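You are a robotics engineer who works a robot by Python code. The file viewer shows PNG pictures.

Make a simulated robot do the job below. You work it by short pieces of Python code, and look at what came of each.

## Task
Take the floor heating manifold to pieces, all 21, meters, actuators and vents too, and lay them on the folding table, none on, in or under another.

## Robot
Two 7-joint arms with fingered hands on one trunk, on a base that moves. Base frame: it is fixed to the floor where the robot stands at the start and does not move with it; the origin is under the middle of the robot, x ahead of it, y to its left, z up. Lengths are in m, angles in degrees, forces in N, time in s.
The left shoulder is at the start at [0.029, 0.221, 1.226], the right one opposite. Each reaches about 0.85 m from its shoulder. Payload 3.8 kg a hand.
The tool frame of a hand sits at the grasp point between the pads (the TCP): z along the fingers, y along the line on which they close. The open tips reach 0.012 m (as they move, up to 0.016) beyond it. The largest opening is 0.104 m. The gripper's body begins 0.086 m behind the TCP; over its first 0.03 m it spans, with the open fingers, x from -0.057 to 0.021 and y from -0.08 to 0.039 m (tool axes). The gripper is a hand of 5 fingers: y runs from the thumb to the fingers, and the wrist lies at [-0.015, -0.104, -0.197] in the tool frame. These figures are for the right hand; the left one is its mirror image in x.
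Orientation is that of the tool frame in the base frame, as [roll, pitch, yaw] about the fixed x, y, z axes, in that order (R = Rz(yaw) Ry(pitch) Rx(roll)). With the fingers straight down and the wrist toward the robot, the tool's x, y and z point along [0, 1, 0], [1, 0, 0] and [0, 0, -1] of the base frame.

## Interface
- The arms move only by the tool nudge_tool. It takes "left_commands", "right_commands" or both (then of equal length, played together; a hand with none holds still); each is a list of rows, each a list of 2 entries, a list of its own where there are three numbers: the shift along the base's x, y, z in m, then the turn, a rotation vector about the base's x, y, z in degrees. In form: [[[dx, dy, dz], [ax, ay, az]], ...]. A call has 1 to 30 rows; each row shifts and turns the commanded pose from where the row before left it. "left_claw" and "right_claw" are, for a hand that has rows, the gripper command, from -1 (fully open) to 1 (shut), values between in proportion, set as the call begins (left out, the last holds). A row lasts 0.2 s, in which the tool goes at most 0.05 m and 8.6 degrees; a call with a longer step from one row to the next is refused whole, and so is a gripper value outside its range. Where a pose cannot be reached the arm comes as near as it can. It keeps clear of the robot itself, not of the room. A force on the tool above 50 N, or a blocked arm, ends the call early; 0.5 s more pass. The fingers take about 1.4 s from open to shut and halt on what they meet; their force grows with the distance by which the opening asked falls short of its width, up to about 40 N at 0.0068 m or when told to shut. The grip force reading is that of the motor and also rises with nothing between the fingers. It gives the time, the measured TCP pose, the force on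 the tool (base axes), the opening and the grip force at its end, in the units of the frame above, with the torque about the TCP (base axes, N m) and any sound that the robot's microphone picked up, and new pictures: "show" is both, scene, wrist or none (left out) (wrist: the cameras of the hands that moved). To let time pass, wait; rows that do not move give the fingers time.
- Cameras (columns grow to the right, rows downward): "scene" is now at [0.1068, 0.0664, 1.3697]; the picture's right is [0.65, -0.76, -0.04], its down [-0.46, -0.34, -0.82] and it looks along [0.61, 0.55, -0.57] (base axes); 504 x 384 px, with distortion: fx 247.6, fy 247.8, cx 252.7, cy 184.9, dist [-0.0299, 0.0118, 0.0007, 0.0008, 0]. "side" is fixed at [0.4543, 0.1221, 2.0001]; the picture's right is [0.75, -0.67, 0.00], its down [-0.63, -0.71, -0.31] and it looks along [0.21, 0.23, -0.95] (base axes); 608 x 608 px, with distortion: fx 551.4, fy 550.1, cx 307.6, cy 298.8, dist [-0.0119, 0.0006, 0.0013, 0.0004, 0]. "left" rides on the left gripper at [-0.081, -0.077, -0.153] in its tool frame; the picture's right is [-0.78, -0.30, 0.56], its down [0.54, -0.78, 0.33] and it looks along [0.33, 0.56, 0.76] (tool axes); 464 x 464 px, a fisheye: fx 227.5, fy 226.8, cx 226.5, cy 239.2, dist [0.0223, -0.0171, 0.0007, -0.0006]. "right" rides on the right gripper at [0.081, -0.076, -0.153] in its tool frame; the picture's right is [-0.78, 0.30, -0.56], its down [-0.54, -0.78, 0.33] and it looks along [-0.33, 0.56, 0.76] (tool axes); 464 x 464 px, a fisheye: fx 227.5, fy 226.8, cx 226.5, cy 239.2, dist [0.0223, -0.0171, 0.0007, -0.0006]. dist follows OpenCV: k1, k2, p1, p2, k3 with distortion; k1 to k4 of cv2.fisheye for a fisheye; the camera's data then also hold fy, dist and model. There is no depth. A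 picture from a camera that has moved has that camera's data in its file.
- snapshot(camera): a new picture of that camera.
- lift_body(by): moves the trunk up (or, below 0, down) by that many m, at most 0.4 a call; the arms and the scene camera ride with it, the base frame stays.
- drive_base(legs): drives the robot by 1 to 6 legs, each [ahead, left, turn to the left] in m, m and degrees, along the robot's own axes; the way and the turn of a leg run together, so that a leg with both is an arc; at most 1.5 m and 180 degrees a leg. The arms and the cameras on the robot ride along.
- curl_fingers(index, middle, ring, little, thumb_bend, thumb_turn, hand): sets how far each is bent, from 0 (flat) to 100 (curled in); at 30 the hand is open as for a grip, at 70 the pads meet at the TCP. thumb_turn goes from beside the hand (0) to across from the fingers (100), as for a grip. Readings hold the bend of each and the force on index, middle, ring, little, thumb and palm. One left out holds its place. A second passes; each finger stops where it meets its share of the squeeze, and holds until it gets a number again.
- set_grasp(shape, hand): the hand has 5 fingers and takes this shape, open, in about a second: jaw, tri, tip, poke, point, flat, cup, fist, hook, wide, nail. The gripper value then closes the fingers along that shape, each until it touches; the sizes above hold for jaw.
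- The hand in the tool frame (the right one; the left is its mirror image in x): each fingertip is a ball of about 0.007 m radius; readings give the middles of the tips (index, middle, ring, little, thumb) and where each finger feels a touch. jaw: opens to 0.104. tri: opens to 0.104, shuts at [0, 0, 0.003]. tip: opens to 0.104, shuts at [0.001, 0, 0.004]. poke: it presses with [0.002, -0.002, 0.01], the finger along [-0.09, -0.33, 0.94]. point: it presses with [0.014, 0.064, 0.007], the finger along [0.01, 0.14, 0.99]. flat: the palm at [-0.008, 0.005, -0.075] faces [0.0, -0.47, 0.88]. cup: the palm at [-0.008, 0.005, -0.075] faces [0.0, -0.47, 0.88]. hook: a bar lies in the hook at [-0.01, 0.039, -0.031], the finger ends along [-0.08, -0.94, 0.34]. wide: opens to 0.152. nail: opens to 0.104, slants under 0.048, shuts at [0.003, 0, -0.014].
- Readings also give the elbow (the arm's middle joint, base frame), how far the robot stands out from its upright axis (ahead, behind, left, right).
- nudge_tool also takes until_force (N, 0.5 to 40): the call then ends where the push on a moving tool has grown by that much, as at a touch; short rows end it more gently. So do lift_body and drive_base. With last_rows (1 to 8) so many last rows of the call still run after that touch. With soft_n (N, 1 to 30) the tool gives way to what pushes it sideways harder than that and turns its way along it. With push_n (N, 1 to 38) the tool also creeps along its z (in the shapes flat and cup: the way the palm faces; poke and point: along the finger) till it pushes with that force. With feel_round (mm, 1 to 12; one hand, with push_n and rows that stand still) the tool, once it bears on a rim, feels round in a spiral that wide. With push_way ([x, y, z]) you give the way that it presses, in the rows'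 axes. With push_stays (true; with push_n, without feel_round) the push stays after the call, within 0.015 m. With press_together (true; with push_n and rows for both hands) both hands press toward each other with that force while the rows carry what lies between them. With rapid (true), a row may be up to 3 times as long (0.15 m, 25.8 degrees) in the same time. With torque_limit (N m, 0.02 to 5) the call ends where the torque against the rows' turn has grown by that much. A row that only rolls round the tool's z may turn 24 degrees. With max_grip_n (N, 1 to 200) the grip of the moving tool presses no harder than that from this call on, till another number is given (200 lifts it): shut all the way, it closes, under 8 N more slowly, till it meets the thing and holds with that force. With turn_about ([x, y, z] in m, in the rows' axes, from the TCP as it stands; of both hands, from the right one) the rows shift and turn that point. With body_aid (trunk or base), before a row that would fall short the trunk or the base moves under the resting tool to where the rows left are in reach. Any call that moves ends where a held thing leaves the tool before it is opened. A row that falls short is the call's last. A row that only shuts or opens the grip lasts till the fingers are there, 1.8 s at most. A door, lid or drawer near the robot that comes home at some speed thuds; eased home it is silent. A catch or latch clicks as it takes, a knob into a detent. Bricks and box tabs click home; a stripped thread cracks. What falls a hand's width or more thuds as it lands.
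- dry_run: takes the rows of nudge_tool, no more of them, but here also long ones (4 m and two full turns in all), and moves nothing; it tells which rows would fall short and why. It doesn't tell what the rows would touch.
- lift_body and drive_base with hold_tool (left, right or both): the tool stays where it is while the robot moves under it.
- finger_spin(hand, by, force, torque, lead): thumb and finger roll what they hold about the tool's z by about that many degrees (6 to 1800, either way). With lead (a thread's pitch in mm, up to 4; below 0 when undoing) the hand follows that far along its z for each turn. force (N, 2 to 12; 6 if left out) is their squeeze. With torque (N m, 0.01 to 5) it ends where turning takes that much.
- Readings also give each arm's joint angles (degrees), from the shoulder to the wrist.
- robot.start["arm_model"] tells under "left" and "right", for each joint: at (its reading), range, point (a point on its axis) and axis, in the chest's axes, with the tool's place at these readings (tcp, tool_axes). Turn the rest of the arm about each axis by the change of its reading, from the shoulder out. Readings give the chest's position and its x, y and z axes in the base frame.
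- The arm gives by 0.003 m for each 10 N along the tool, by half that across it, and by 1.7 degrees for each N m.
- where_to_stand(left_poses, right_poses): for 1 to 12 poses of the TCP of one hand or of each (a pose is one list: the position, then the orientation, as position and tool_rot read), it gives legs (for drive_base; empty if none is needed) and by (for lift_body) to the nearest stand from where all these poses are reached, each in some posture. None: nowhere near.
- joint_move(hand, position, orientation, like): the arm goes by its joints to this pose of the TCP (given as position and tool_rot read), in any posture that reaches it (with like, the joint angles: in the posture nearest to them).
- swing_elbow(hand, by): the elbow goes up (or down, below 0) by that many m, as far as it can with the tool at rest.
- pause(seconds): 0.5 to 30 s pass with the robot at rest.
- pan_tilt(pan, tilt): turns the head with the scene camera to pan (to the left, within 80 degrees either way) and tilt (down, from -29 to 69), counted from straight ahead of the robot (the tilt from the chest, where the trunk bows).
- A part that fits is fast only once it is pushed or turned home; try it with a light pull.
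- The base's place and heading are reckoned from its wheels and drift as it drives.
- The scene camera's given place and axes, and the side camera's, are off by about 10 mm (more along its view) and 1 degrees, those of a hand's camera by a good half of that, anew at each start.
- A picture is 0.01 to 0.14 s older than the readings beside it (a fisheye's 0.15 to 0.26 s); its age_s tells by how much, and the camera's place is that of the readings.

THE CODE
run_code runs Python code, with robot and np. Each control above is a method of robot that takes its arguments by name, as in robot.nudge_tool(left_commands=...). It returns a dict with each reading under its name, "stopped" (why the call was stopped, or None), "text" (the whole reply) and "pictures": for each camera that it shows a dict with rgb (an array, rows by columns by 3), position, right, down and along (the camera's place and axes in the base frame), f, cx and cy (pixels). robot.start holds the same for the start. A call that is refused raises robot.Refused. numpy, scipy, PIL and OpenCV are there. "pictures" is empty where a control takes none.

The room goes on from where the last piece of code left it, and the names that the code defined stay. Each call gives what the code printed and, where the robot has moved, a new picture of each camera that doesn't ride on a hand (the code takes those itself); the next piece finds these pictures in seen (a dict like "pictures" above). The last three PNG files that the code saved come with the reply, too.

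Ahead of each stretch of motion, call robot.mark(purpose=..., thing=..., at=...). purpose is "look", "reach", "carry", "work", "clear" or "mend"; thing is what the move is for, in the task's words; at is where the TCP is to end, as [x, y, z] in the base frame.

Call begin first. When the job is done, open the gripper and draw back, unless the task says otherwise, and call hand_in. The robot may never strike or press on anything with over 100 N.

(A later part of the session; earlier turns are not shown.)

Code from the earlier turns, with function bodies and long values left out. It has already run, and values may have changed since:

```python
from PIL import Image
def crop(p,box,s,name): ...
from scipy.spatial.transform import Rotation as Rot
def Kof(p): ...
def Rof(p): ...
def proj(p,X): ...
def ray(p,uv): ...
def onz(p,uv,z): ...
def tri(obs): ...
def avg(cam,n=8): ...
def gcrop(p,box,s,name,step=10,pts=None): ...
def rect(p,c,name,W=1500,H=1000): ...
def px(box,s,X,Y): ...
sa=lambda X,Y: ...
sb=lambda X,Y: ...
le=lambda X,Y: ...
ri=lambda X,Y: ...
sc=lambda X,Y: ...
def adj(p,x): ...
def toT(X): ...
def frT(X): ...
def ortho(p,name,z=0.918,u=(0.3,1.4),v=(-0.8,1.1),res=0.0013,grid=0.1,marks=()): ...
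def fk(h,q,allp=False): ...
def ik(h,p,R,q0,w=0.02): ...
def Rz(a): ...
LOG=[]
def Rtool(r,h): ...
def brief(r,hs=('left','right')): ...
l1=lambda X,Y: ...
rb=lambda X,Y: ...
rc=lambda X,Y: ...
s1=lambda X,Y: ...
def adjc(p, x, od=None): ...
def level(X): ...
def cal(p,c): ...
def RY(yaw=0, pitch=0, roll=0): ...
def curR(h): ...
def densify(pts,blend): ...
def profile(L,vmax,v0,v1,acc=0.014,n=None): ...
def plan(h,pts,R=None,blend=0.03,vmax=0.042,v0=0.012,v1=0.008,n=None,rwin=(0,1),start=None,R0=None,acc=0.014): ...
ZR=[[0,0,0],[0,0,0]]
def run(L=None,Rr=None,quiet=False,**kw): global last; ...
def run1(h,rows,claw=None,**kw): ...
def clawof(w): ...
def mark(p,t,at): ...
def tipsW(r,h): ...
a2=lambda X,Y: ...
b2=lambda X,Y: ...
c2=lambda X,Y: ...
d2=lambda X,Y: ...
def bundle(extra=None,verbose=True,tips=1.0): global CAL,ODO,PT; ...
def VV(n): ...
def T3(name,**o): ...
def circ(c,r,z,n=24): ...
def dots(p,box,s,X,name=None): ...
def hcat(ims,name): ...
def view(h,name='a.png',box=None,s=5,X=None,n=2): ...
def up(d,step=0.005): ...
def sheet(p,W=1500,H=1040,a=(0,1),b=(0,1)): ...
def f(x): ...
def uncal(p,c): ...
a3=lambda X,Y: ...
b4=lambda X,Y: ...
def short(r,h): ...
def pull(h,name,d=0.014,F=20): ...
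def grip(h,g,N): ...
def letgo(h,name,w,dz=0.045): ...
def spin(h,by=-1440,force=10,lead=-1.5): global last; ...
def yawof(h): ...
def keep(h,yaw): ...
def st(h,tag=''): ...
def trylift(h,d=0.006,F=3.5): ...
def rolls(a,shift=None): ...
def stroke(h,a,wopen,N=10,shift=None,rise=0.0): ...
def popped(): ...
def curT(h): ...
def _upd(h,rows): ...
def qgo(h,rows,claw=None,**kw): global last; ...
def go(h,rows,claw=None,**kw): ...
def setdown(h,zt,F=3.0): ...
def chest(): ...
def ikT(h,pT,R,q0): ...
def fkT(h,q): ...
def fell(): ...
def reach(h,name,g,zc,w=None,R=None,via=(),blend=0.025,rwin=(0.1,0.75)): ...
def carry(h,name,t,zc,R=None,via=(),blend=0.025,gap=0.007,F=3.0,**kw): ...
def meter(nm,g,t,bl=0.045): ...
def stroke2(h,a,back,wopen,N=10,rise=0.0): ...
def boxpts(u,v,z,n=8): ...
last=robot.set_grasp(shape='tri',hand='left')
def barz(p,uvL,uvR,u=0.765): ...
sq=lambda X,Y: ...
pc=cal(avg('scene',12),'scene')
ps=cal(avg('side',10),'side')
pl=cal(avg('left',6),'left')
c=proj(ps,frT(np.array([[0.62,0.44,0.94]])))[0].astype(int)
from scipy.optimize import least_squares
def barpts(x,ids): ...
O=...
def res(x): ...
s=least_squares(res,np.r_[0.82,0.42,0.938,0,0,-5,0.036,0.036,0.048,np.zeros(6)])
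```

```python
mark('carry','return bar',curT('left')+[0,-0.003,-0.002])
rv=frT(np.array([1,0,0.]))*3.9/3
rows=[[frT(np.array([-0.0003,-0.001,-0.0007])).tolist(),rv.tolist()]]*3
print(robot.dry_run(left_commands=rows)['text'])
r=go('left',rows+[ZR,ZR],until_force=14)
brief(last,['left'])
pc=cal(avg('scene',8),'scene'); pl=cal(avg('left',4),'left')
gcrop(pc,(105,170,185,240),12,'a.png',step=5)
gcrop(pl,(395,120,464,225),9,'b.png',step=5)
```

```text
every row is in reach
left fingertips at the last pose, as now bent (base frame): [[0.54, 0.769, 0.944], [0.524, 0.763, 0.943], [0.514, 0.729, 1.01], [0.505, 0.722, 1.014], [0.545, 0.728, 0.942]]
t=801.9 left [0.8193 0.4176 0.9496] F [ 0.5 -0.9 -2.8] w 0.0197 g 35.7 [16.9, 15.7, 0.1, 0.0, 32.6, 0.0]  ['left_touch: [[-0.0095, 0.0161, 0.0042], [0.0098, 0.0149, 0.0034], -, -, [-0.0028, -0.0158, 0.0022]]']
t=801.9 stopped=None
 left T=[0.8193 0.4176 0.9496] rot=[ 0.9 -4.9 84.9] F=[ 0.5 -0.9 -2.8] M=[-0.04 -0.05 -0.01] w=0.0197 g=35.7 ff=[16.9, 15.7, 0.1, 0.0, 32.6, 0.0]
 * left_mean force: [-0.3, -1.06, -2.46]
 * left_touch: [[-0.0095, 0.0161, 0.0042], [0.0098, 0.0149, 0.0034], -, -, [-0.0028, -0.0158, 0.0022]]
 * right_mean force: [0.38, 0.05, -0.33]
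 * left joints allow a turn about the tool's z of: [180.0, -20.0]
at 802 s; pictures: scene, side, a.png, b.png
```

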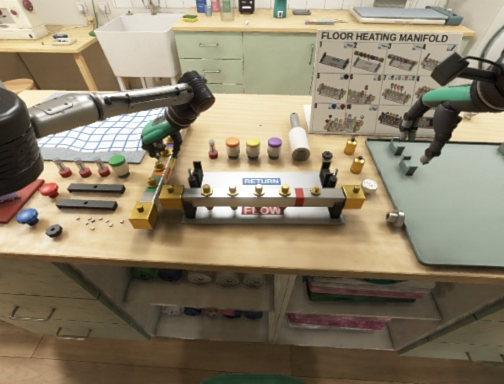

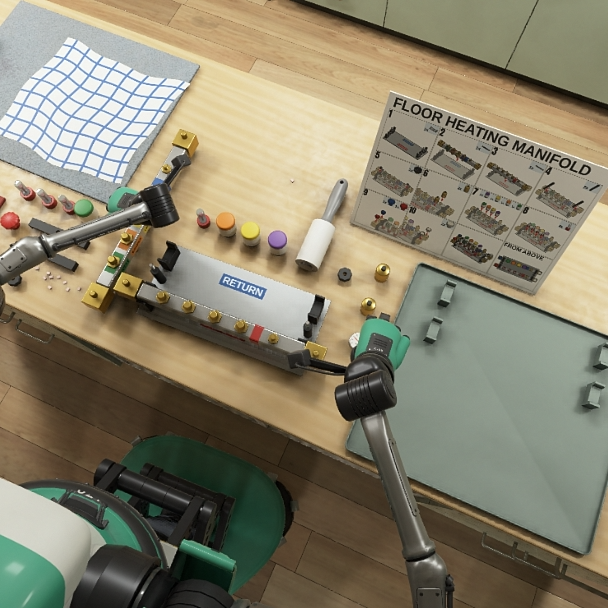

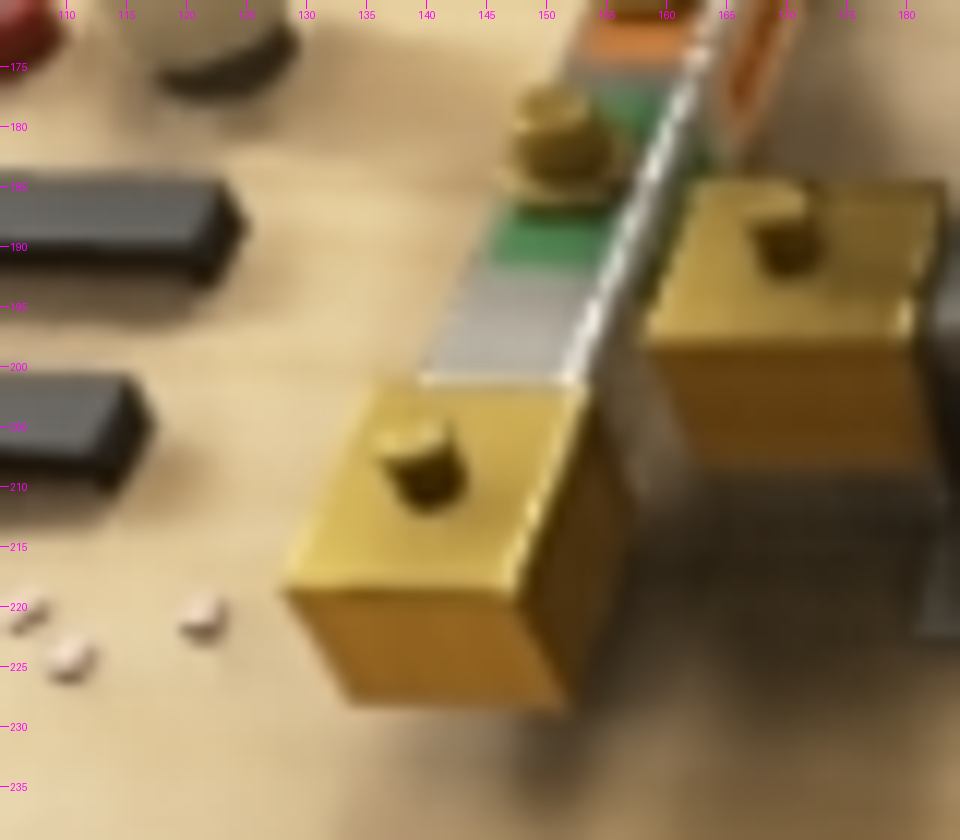

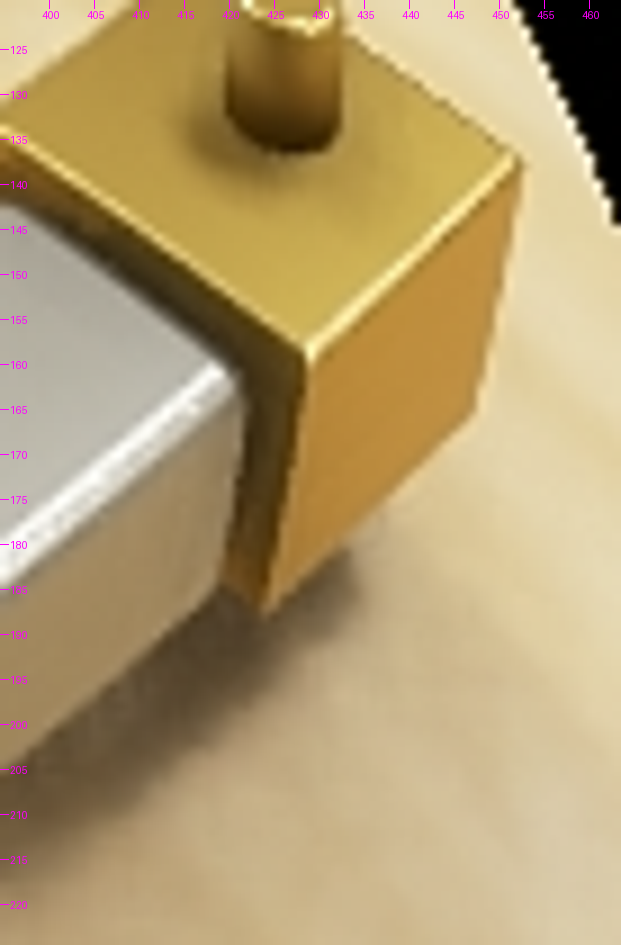

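```python
def px(o,s,pts): return [(x/s-0.5+o[0],y/s-0.5+o[1]) for x,y in pts]
O=[(pc,[(-1,0,1,1),(-1,0,-1,1),(-1,1,-1,1),(-1,1,1,1),(-1,0,1,-1),(-1,0,-1,-1)],px((105,170),12,[(283,592),(517,594),(590,385),(375,385),(350,706),(572,710)])),
   (pl,[(1,1,-1,1),(1,0,-1,1),(1,0,-1,-1),(1,1,-1,-1)],px((395,120),9,[(309,352),(523,152),(474,410),(265,615)]))]
def res(x):
    r=[]
    for i,(p,ids,uv) in enumerate(O):
        r+=list((proj(p,frT(barpts(x,ids)))+x[9+2*i:11+2*i]-np.array(uv)).ravel())
    r+=list(x[9:]*0.5); r+=[(x[2]-0.938)/0.004,(x[4])/1.0]+list((x[6:9]-[0.0407,0.0336,0.0434])/0.001)
    return np.array(r)
s=least_squares(res,np.r_[0.82,0.42,0.938,0,0,-5,0.036,0.036,0.048,np.zeros(4)]); print(np.round(s.x,4)); print(np.round(res(s.x),1))
if abs(s.x[3])<3:
    mark('clear','return bar',curT('left'))
    r=go('left',[ZR,ZR,ZR],clawof(0.042)); brief(last,['left'])
    pc=cal(avg('scene',8),'scene'); pl=cal(avg('left',4),'left')
    gcrop(pc,(105,170,185,240),12,'a.png',step=5)
    Image.fromarray(pl['rgb']).resize((928,928),Image.BICUBIC).save('c.png')
```

```text
[ 0.8281  0.4187  0.9375 -1.2926  0.5925 -0.9032  0.0406  0.0345  0.0428 -0.2463  1.3781 -0.4441  0.5495]
[-0.1 -0.6 -0.1 -0.7 -0.   0.8 -0.5  0.8  0.4 -0.2  0.5 -0.4 -0.8  1.   0.4 -0.1  0.9 -0.8 -0.4 -0.3 -0.1  0.7 -0.2  0.3 -0.1  0.6 -0.1  0.9 -0.6]
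t=805.5 left [0.8193 0.4179 0.95  ] F [-0.6  0.4  1.8] w 0.0434 g 0.1 [0.0, 0.0, 0.1, 0.0, 0.0, 0.1]  []
t=805.5 stopped=None
 left T=[0.8193 0.4179 0.95  ] rot=[ 0.9 -4.9 85. ] F=[-0.6  0.4  1.8] M=[-0.05  0.01  0.02] w=0.0434 g=0.1 ff=[0.0, 0.0, 0.1, 0.0, 0.0, 0.1]
 * left_mean force: [0.0, 0.31, -1.06]
 * right_mean force: [0.0, 0.0, 0.03]
 * left joints allow a turn about the tool's z of: [180.0, -20.0]
at 806 s; pictures: scene, side, a.png, c.png
```

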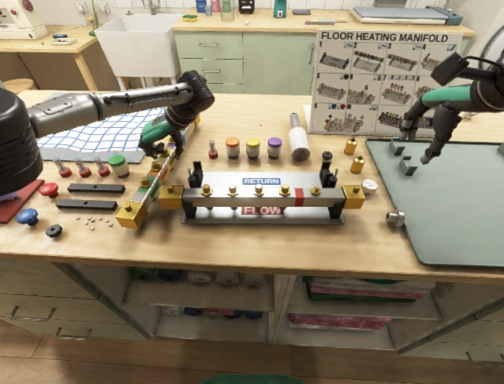

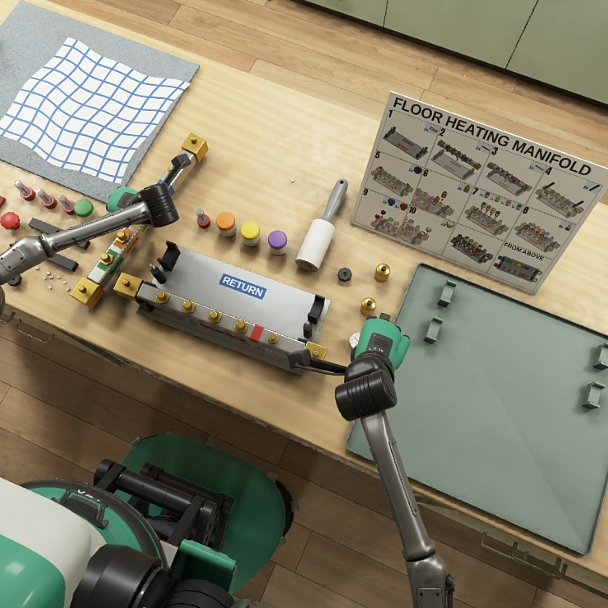

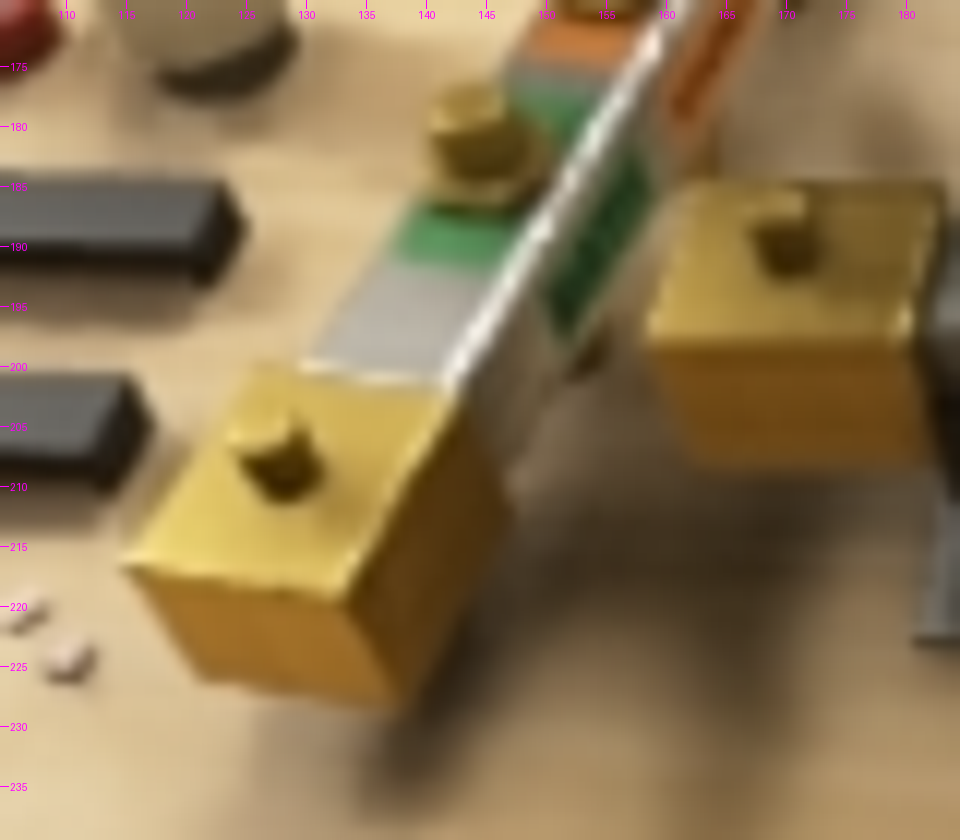

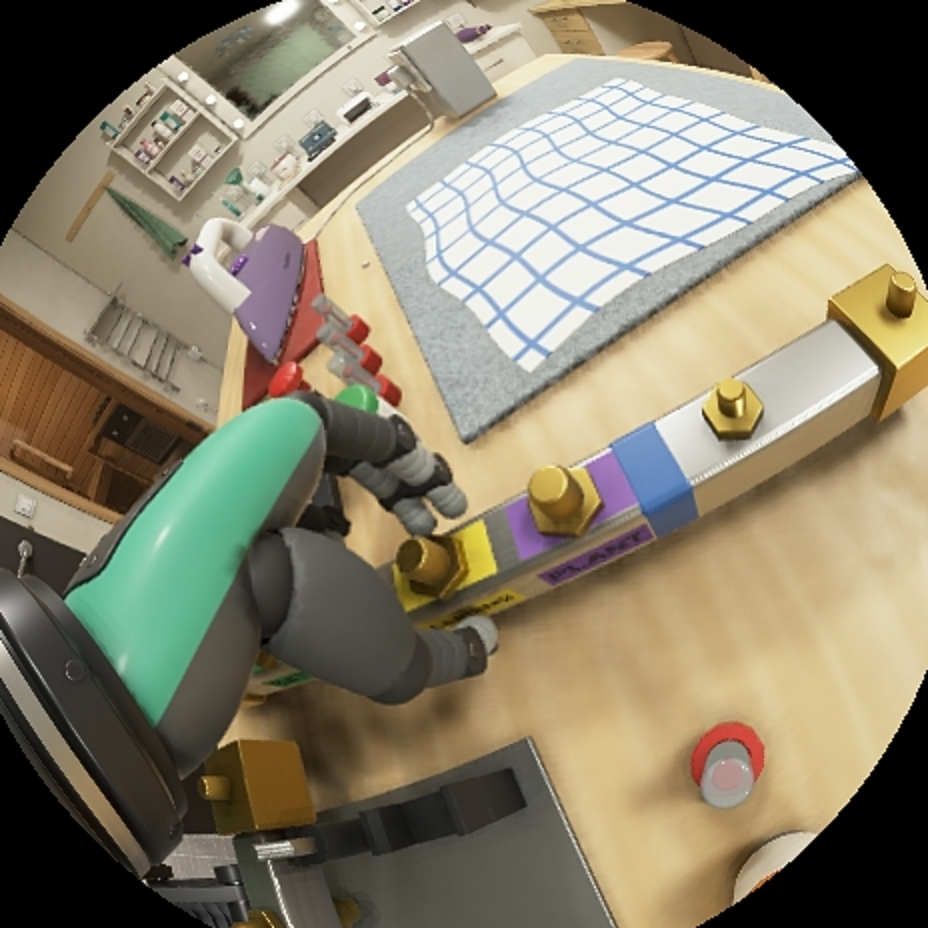

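```python
pc=cal(avg('scene',10),'scene'); pl=cal(avg('left',6),'left'); ps=cal(avg('side',8),'side')
gcrop(pc,(105,170,185,240),12,'a.png',step=5)
gcrop(pl,(395,120,464,225),9,'b.png',step=5)
ortho(ps,'c.png',z=0.94,u=(0.5,1.12),v=(-0.15,0.65),res=0.0008)
print(robot.snapshot(camera='scene')['text'][:200])
```

```text
taken
at 806 s; pictures: a.png, b.png, c.png
```

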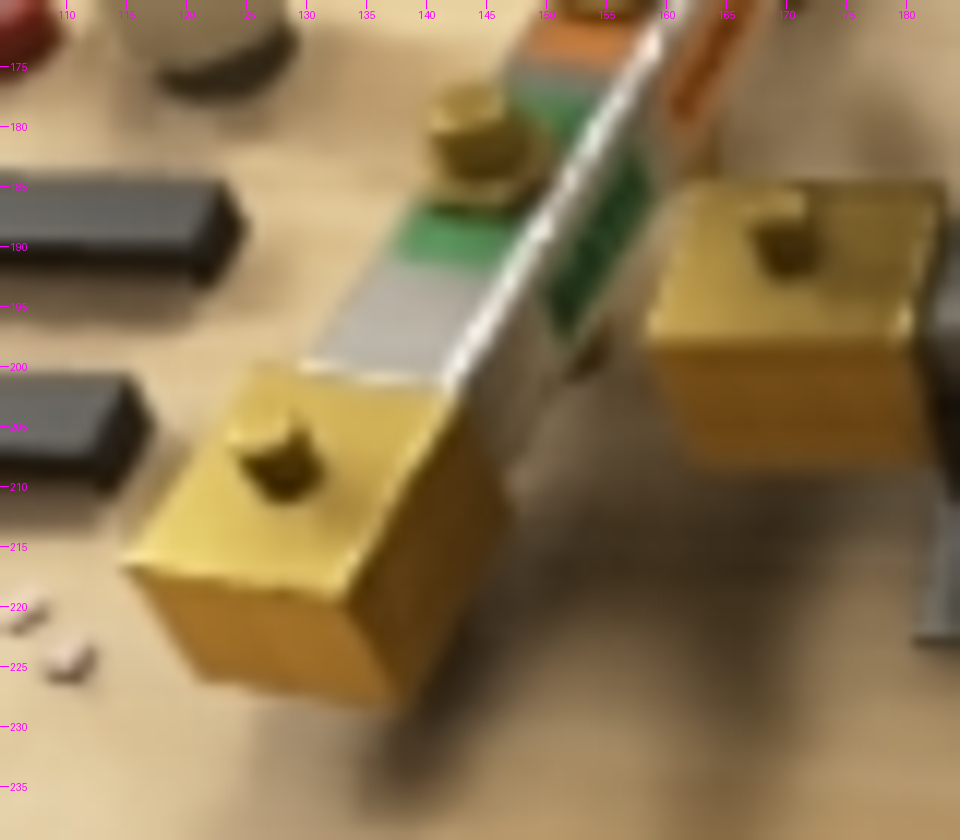

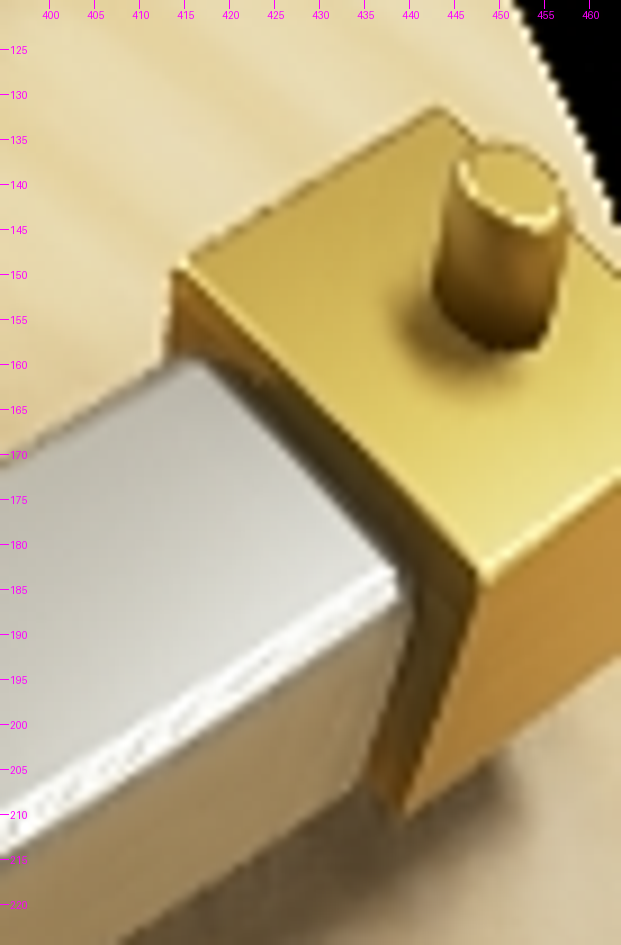

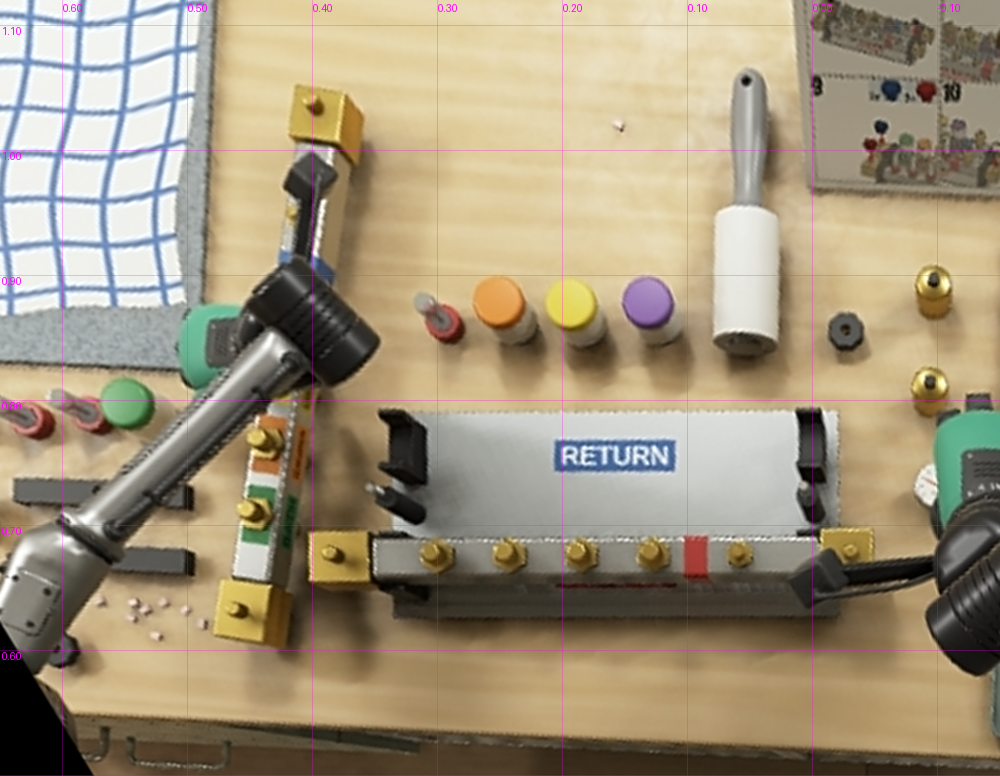

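```python
pr=cal(avg('right',6),'right')
gcrop(pc,(150,150,215,230),11,'a.png',step=5)
gcrop(pc,(312,150,377,230),11,'b.png',step=5)
hcat([Image.open('a.png'),Image.open('b.png')],'a.png')
Image.fromarray(pr['rgb']).resize((1160,1160),Image.BICUBIC).save('b.png')
gcrop(pl,(85,350,285,464),5,'c.png',step=10)
# earlier grips near the two studs
for r in LOG:
    for h in ('left','right'):
        p=toT(r[h+'_position'])
        if abs(p[0]-0.669)<0.015 and (abs(p[1]-0.366)<0.02 or abs(p[1]+0.028)<0.02) and r[h+'_finger_force']>3: print(r['t'],h,p,np.round(toT(r[h+'_ft_force']),1),r[h+'_gripper_width'])
```

```text
12.4 right [ 0.6704 -0.0333  0.9985] [-0.1 -0.2  0.7] 0.0295
13.5 right [ 0.6708 -0.0324  1.0017] [-1.3 -0.8  3.5] 0.0283
16.7 right [ 0.667  -0.0321  0.9864] [-2.6  0.8  0.4] 0.0278
18.2 right [ 0.6684 -0.0324  1.0045] [ 0.   0.2 -0.4] 0.0167
562.1 left [0.6674 0.3644 0.9972] [ 2.5 -0.3 -0.1] 0.0256
563.2 left [0.667  0.3626 1.0109] [ 0.3 -1.1 -0.8] 0.0251
at 806 s; pictures: a.png, b.png, c.png
```

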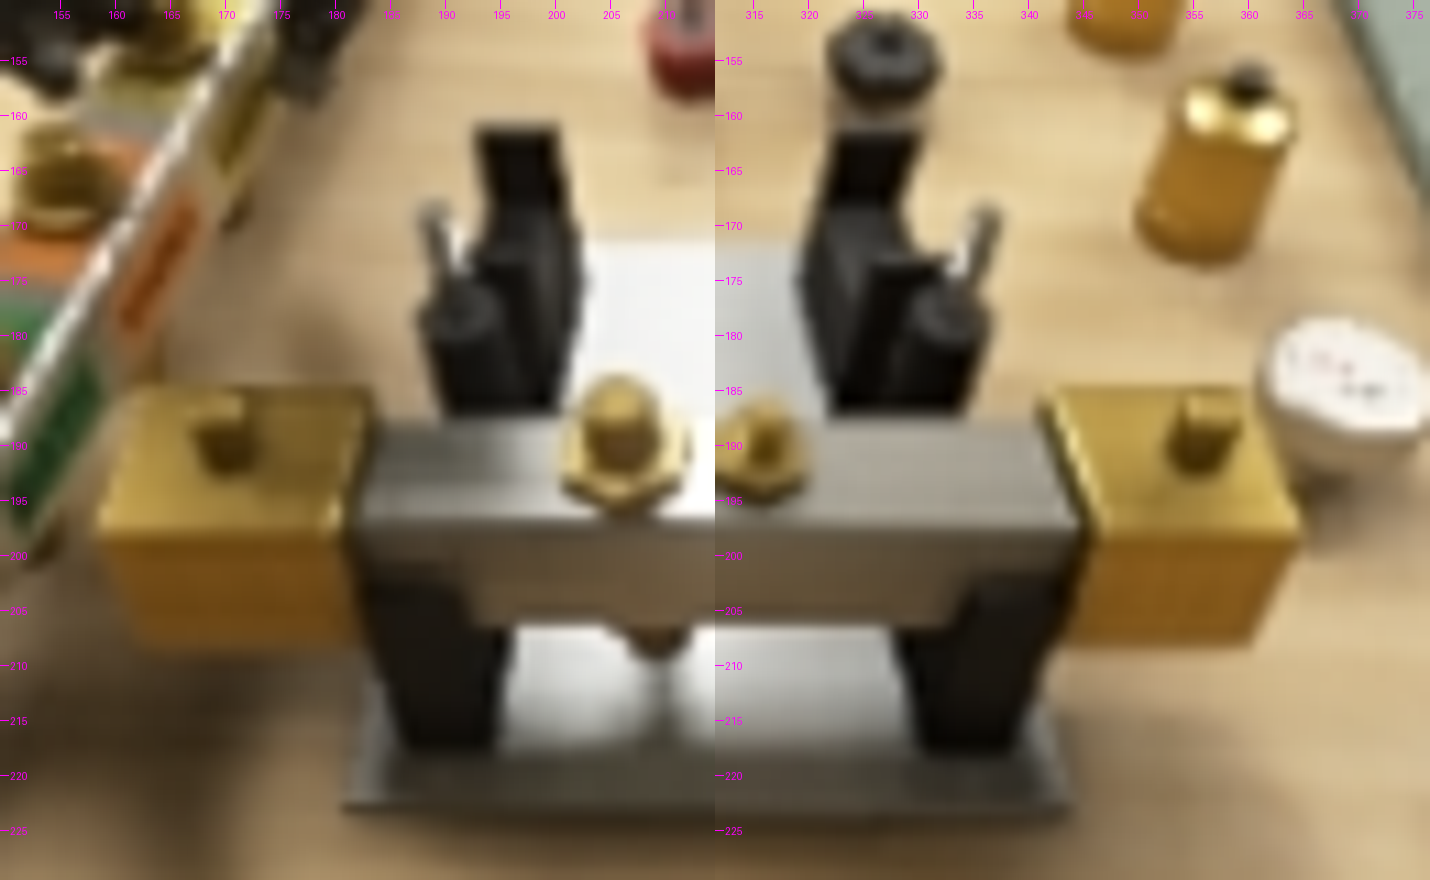

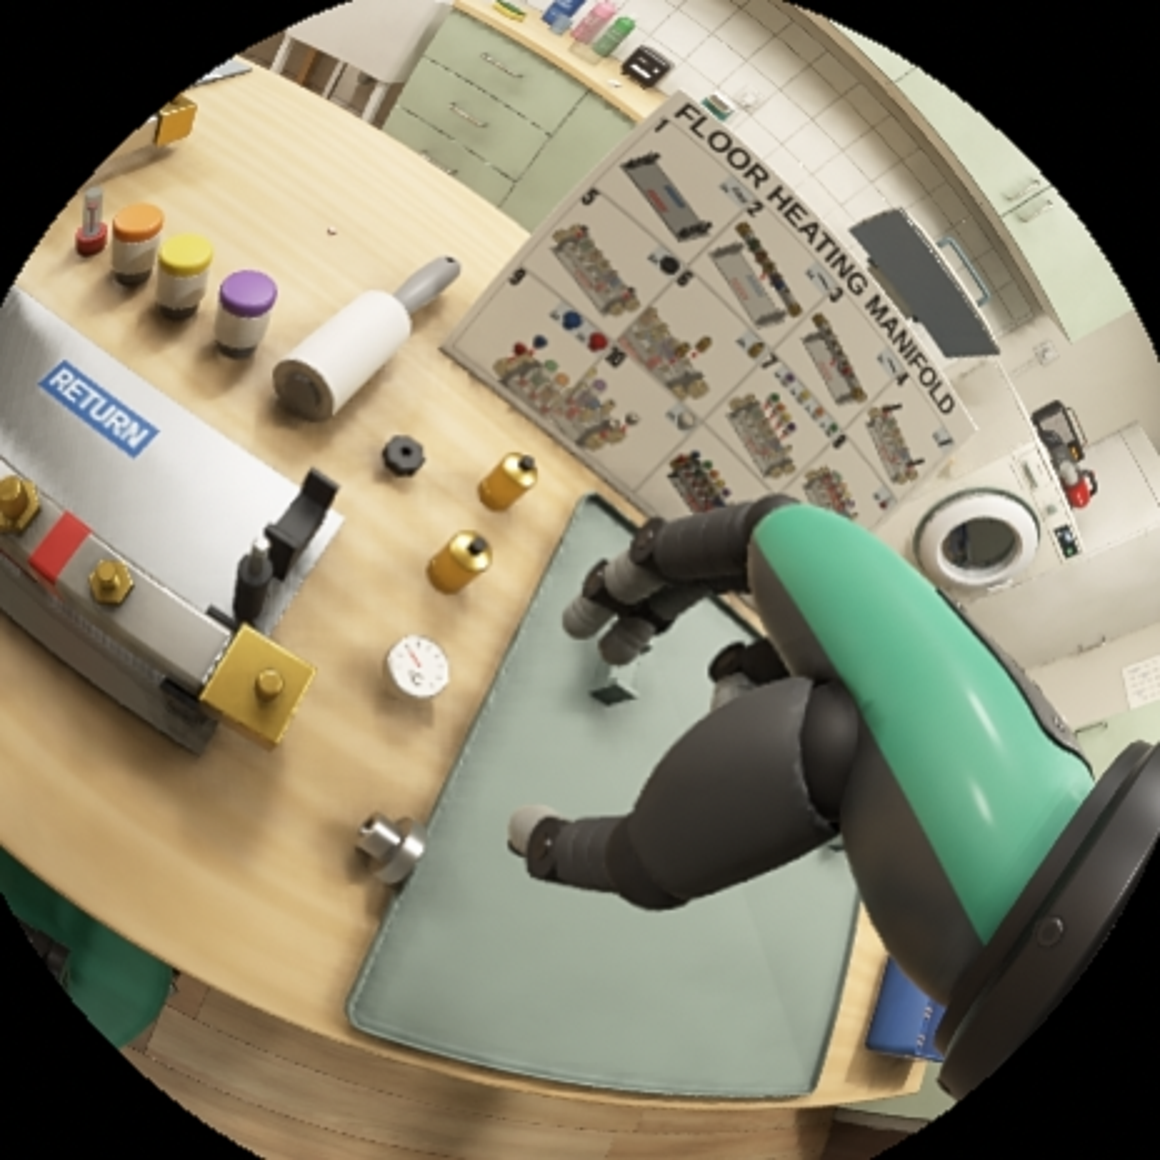

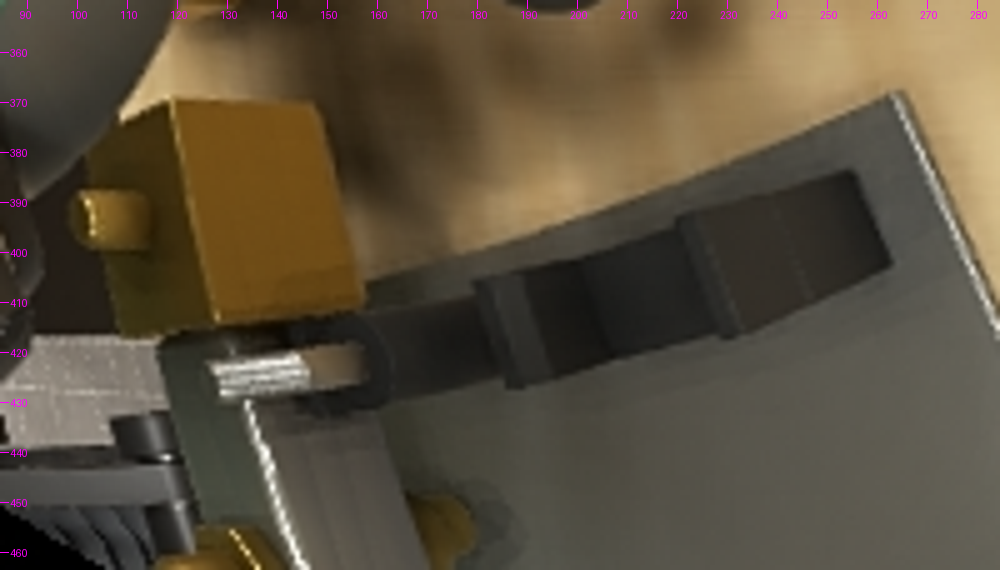

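```python
print(toT(onz(pr,np.array(px((0,0),2.5,[(245,627),(317,675),(275,745),(200,693)])),0.972)))
print('post R',toT(tri([(pr,np.array(px((0,0),2.5,[(262,542)])[0])),(pc,np.array([336.3,169.3]))])[0]))
print(toT(onz(pl,np.array(px((85,350),5,[(172,100),(217,320),(122,340)])),0.972)))
print('post L',toT(tri([(pl,np.array(px((85,350),5,[(217,378)])[0])),(pc,np.array([188.7,169]))])[0]))
print(toT(onz(pc,np.array([(158.5,198.2),(181,198.2),(183.3,185),(162,185),(345.5,198),(364.7,198),(360.5,185),(341.5,185)]),0.972)))
print('plate front',toT(onz(pc,np.array([(180.5,223.3),(344,223.5)]),0.901)))
def go2(rl,rr,cl=None,cr=None,**kw):
    global last
    if cl is not None: kw['left_claw']=float(cl)
    if cr is not None: kw['right_claw']=float(cr)
    last=robot.nudge_tool(left_commands=rl,right_commands=rr,**kw); LOG.append(last); _upd('left',rl); _upd('right',rr); brief(last); return last
gL=np.array([0.668,0.366,0.959]); gR=np.array([0.668,-0.030,0.959])
c=curT('left'); zc=1.03
rl=plan('left',[[c[0],c[1],zc],[gL[0],gL[1],zc],gL],RY(0),blend=0.03,v0=0.008,v1=0.005,vmax=0.03,rwin=(0.2,0.8))
n=len(rl); c=curT('right')
rr=plan('right',[[gR[0],gR[1],zc],gR],RY(0),blend=0.03,v0=0.008,v1=0.005,vmax=0.03,n=n)
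print(n,len(rr))
tail=[[[0,0,0.055],[0,0,0]],[frT(np.array([-0.075,-0.012,0])).tolist(),[0,0,0]],[[0,0,-0.075],[0,0,0]]]
print(robot.dry_run(left_commands=rl+tail,right_commands=rr+tail)['text'])
print(np.round(curT('left')+np.cumsum([toT(np.array(r[0])) for r in rl],0),3), np.round(np.cumsum([r[1][2] for r in rl]),0))
```

```text
[[ 0.6893 -0.0107  0.972 ]
 [ 0.6882 -0.0499  0.972 ]
 [ 0.6509 -0.0481  0.972 ]
 [ 0.6532 -0.0088  0.972 ]]
post R [0.7197 0.0015 0.99  ]
[[0.6931 0.3863 0.972 ]
 [0.6931 0.343  0.972 ]
 [0.6548 0.342  0.972 ]]
post L [0.7176 0.3319 0.9903]
[[ 0.6469  0.386   0.972 ]
 [ 0.6471  0.3386  0.972 ]
 [ 0.6855  0.3413  0.972 ]
 [ 0.6854  0.3884  0.972 ]
 [ 0.649  -0.0065  0.972 ]
 [ 0.6491 -0.0472  0.972 ]
 [ 0.6872 -0.0499  0.972 ]
 [ 0.687  -0.0075  0.972 ]]
plate front [[ 0.6337  0.3517  0.901 ]
 [ 0.6343 -0.0187  0.901 ]]
20 20
every row is in reach
left fingertips at the last pose, as now bent (base frame): [[0.395, 0.592, 0.932], [0.386, 0.608, 0.932], [0.348, 0.606, 0.992], [0.342, 0.615, 0.999], [0.34, 0.574, 0.933]]
right fingertips at the last pose, as now bent (base frame): [[0.574, 0.259, 0.935], [0.581, 0.243, 0.935], [0.552, 0.209, 0.994], [0.557, 0.198, 1.0], [0.515, 0.218, 0.936]]
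[[0.819 0.418 0.953]
 [0.819 0.418 0.965]
 [0.819 0.418 0.981]
 [0.819 0.418 0.997]
 [0.817 0.417 1.013]
 [0.808 0.414 1.026]
 [0.793 0.409 1.03 ]
 [0.778 0.404 1.03 ]
 [0.762 0.398 1.03 ]
 [0.747 0.393 1.03 ]
 [0.732 0.388 1.03 ]
 [0.716 0.383 1.03 ]
 [0.701 0.377 1.03 ]
 [0.686 0.372 1.029]
 [0.673 0.368 1.02 ]
 [0.668 0.366 1.005]
 [0.668 0.366 0.988]
 [0.668 0.366 0.972]
 [0.668 0.366 0.962]
 [0.668 0.366 0.959]] [ -0.  -0.  -0.  -0.  -4. -11. -19. -27. -35. -43. -51. -59. -67. -75. -83. -85. -85. -85. -85. -85.]
at 806 s; pictures: scene, side
```

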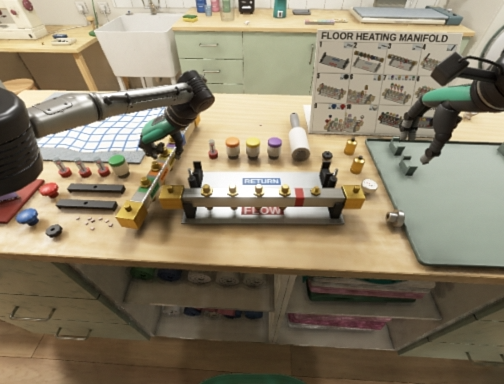

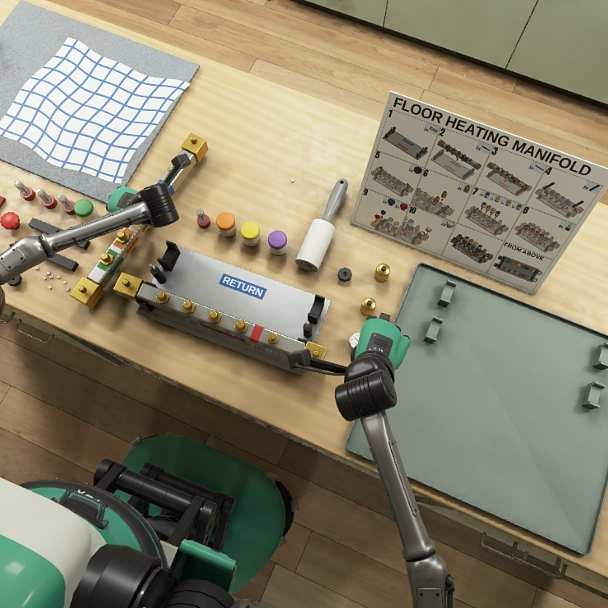

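```python
mark('reach','flow bar',gL)
r=go2(rl,rr,clawof(0.058),clawof(0.058))
pl=cal(avg('left',3),'left'); pr=cal(avg('right',3),'right')
a=dots(pl,(120,160,360,400),3,None); b=dots(pr,(100,160,340,400),3,None); hcat([a,b],'a.png')
```

```text
t=809.8 stopped=None
 left T=[0.6701 0.3674 0.9563] rot=[ 0.2 -0.  -0.2] F=[0. 0. 0.] M=[0.   0.03 0.  ] w=0.0562 g=0.1 ff=[0.0, 0.0, 0.0, 0.1, 0.0, 0.0]
 right T=[ 0.669  -0.0305  0.9595] rot=[0.4 0.1 0.1] F=[-0.4  0.3  0.6] M=[ 0.04  0.   -0.02] w=0.0571 g=0.0 ff=[0.0, 0.0, 0.0, 0.1, 0.0, 0.0]
 * left joints allow a turn about the tool's z of: [220.0, -110.0]
 * right joints allow a turn about the tool's z of: [310.0, -30.0]
at 810 s; pictures: scene, side, a.png
```

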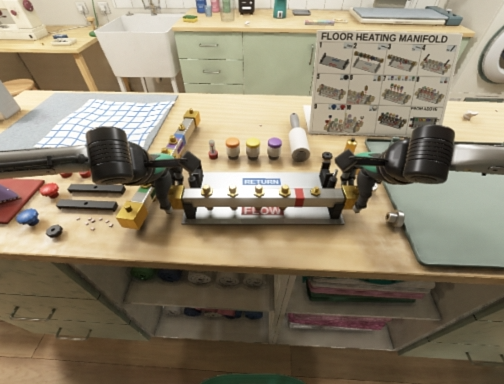

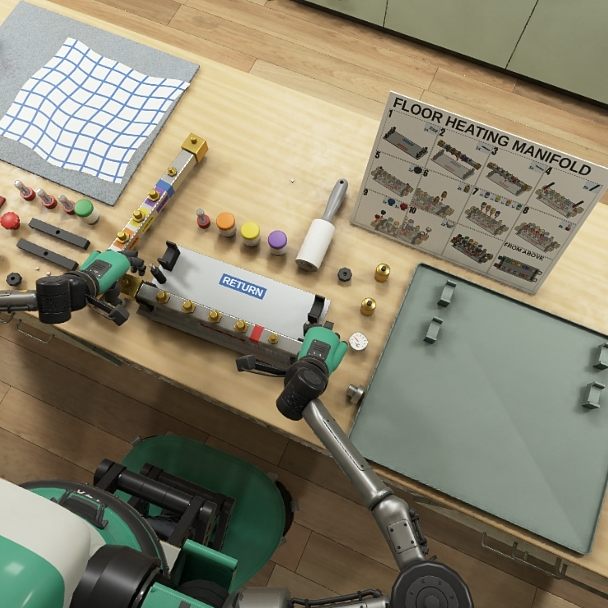

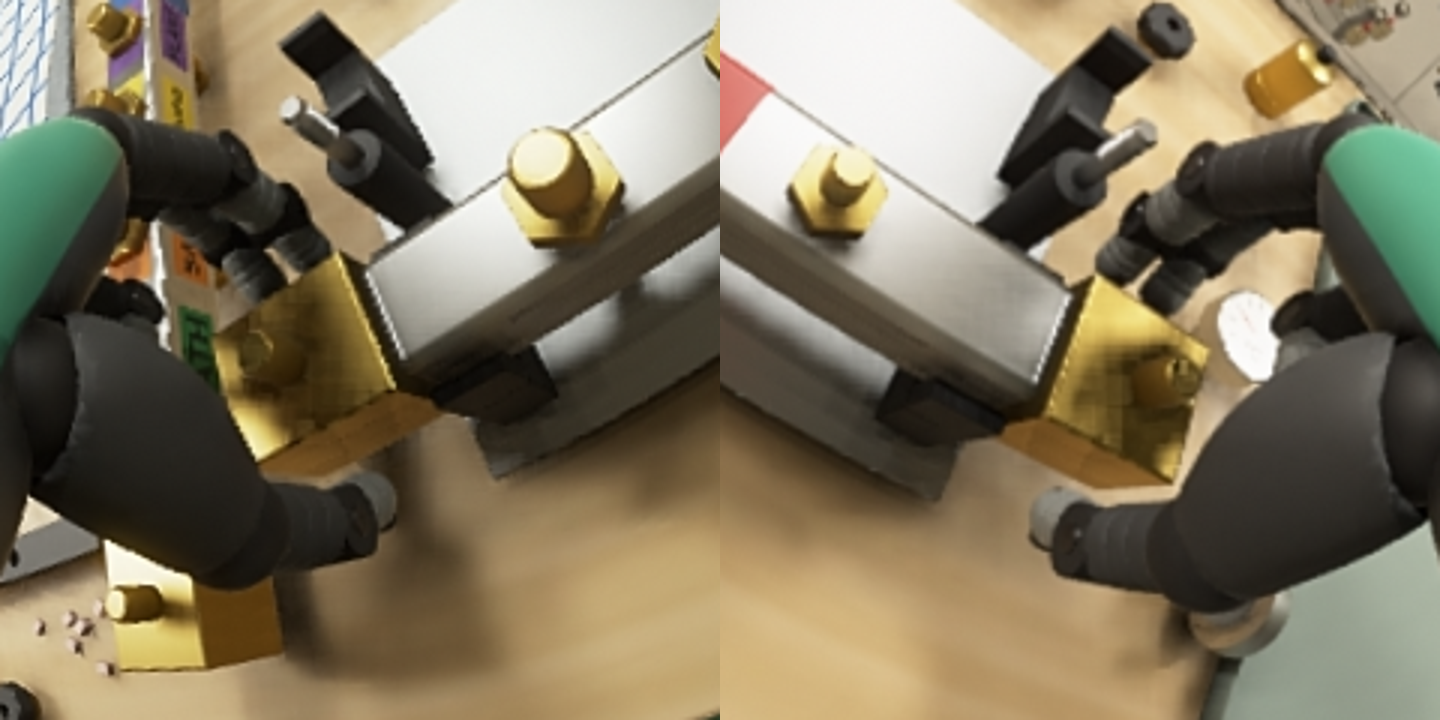

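```python
mark('reach','flow bar',gL)
r=go2([ZR]*3,[ZR]*3,1,1,max_grip_n=30)
if min(r['left_finger forces'][4],r['right_finger forces'][4])<12: r=go2([ZR]*2,[ZR]*2)
pl=cal(avg('left',3),'left'); pr=cal(avg('right',3),'right')
a=dots(pl,(120,160,360,400),3,None); b=dots(pr,(100,160,340,400),3,None); hcat([a,b],'a.png')
```

```text
t=811.8 stopped=None
 left T=[0.6705 0.367  0.9566] rot=[ 0.2 -0.  -0.2] F=[-0.5 -0.3 -0.2] M=[-0.04 -0.    0.01] w=0.0303 g=30.2 ff=[14.5, 13.6, 0.0, 0.0, 28.2, 0.0]
 right T=[ 0.669  -0.0309  0.9594] rot=[ 0.2 -0.  -0.1] F=[ 1.5 -0.6  0.6] M=[-0.02 -0.02 -0.06] w=0.0285 g=30.0 ff=[15.7, 15.8, 0.0, 0.1, 29.7, 0.0]
 * left_mean force: [0.08, -0.15, 0.04]
 * left_touch: [[-0.0087, 0.0193, 0.0044], [0.01, 0.0189, 0.0043], -, -, [0.0002, -0.0208, 0.003]]
 * right_mean force: [0.68, 0.46, 0.11]
 * right_touch: [[0.0085, 0.0185, 0.0044], [-0.0087, 0.0184, 0.0039], -, -, [-0.0004, -0.0209, 0.0029]]
 * left joints allow a turn about the tool's z of: [220.0, -110.0]
 * right joints allow a turn about the tool's z of: [310.0, -30.0]
at 812 s; pictures: scene, side, a.png
```

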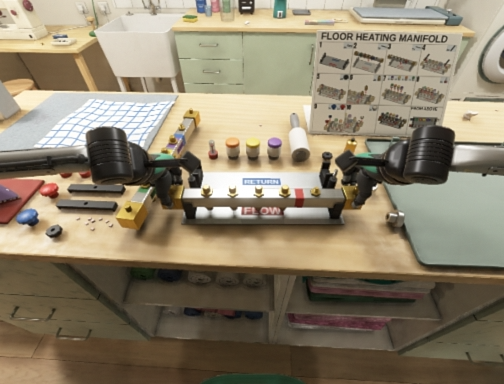

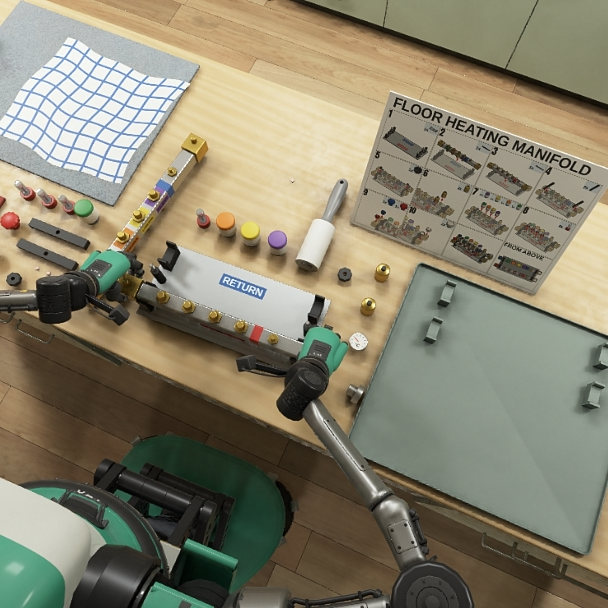

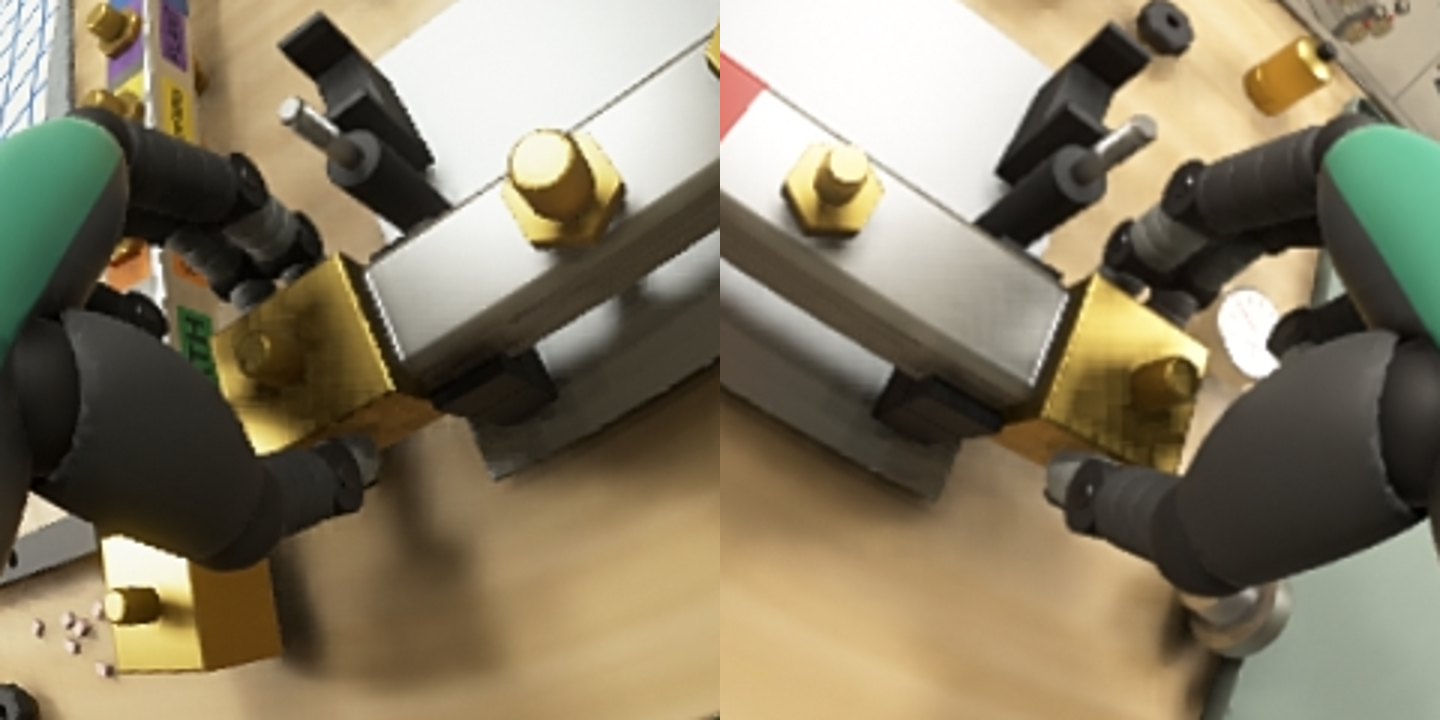

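```python
mark('work','flow bar',curT('left')+[0,0,0.038])
rows=up(0.038,0.005)
r=go2(rows,rows,until_force=15)
pl=cal(avg('left',3),'left'); pr=cal(avg('right',3),'right')
a=dots(pl,(120,160,400,440),2.6,None); b=dots(pr,(60,160,340,440),2.6,None); hcat([a,b],'a.png')
pc=cal(avg('scene',4),'scene'); gcrop(pc,(110,130,410,260),4.5,'b.png',step=20)
```

```text
t=813.8 stopped=None
 left T=[0.6689 0.3667 0.9948] rot=[ 0.2 -0.  -0.2] F=[-0.8  2.8 -5.2] M=[-0.03  0.03  0.03] w=0.0297 g=30.6 ff=[14.2, 13.3, 0.1, 0.0, 27.8, 0.0]
 right T=[ 0.667  -0.0291  0.9972] rot=[ 0.2  0.1 -0.1] F=[-0.3 -2.3 -5.7] M=[-0.   -0.01 -0.09] w=0.0281 g=29.8 ff=[15.4, 14.4, 0.0, 0.0, 29.9, 0.0]
 * left_touch: [[-0.0083, 0.0189, 0.004], [0.0108, 0.0183, 0.0039], -, -, [0.001, -0.0213, 0.0025]]
 * right_touch: [[0.01, 0.0188, 0.0038], [-0.0093, 0.0184, 0.0035], -, -, [-0.0003, -0.0209, 0.0028]]
 * left joints allow a turn about the tool's z of: [220.0, -110.0]
 * right joints allow a turn about the tool's z of: [310.0, -30.0]
at 814 s; pictures: scene, side, a.png, b.png
```

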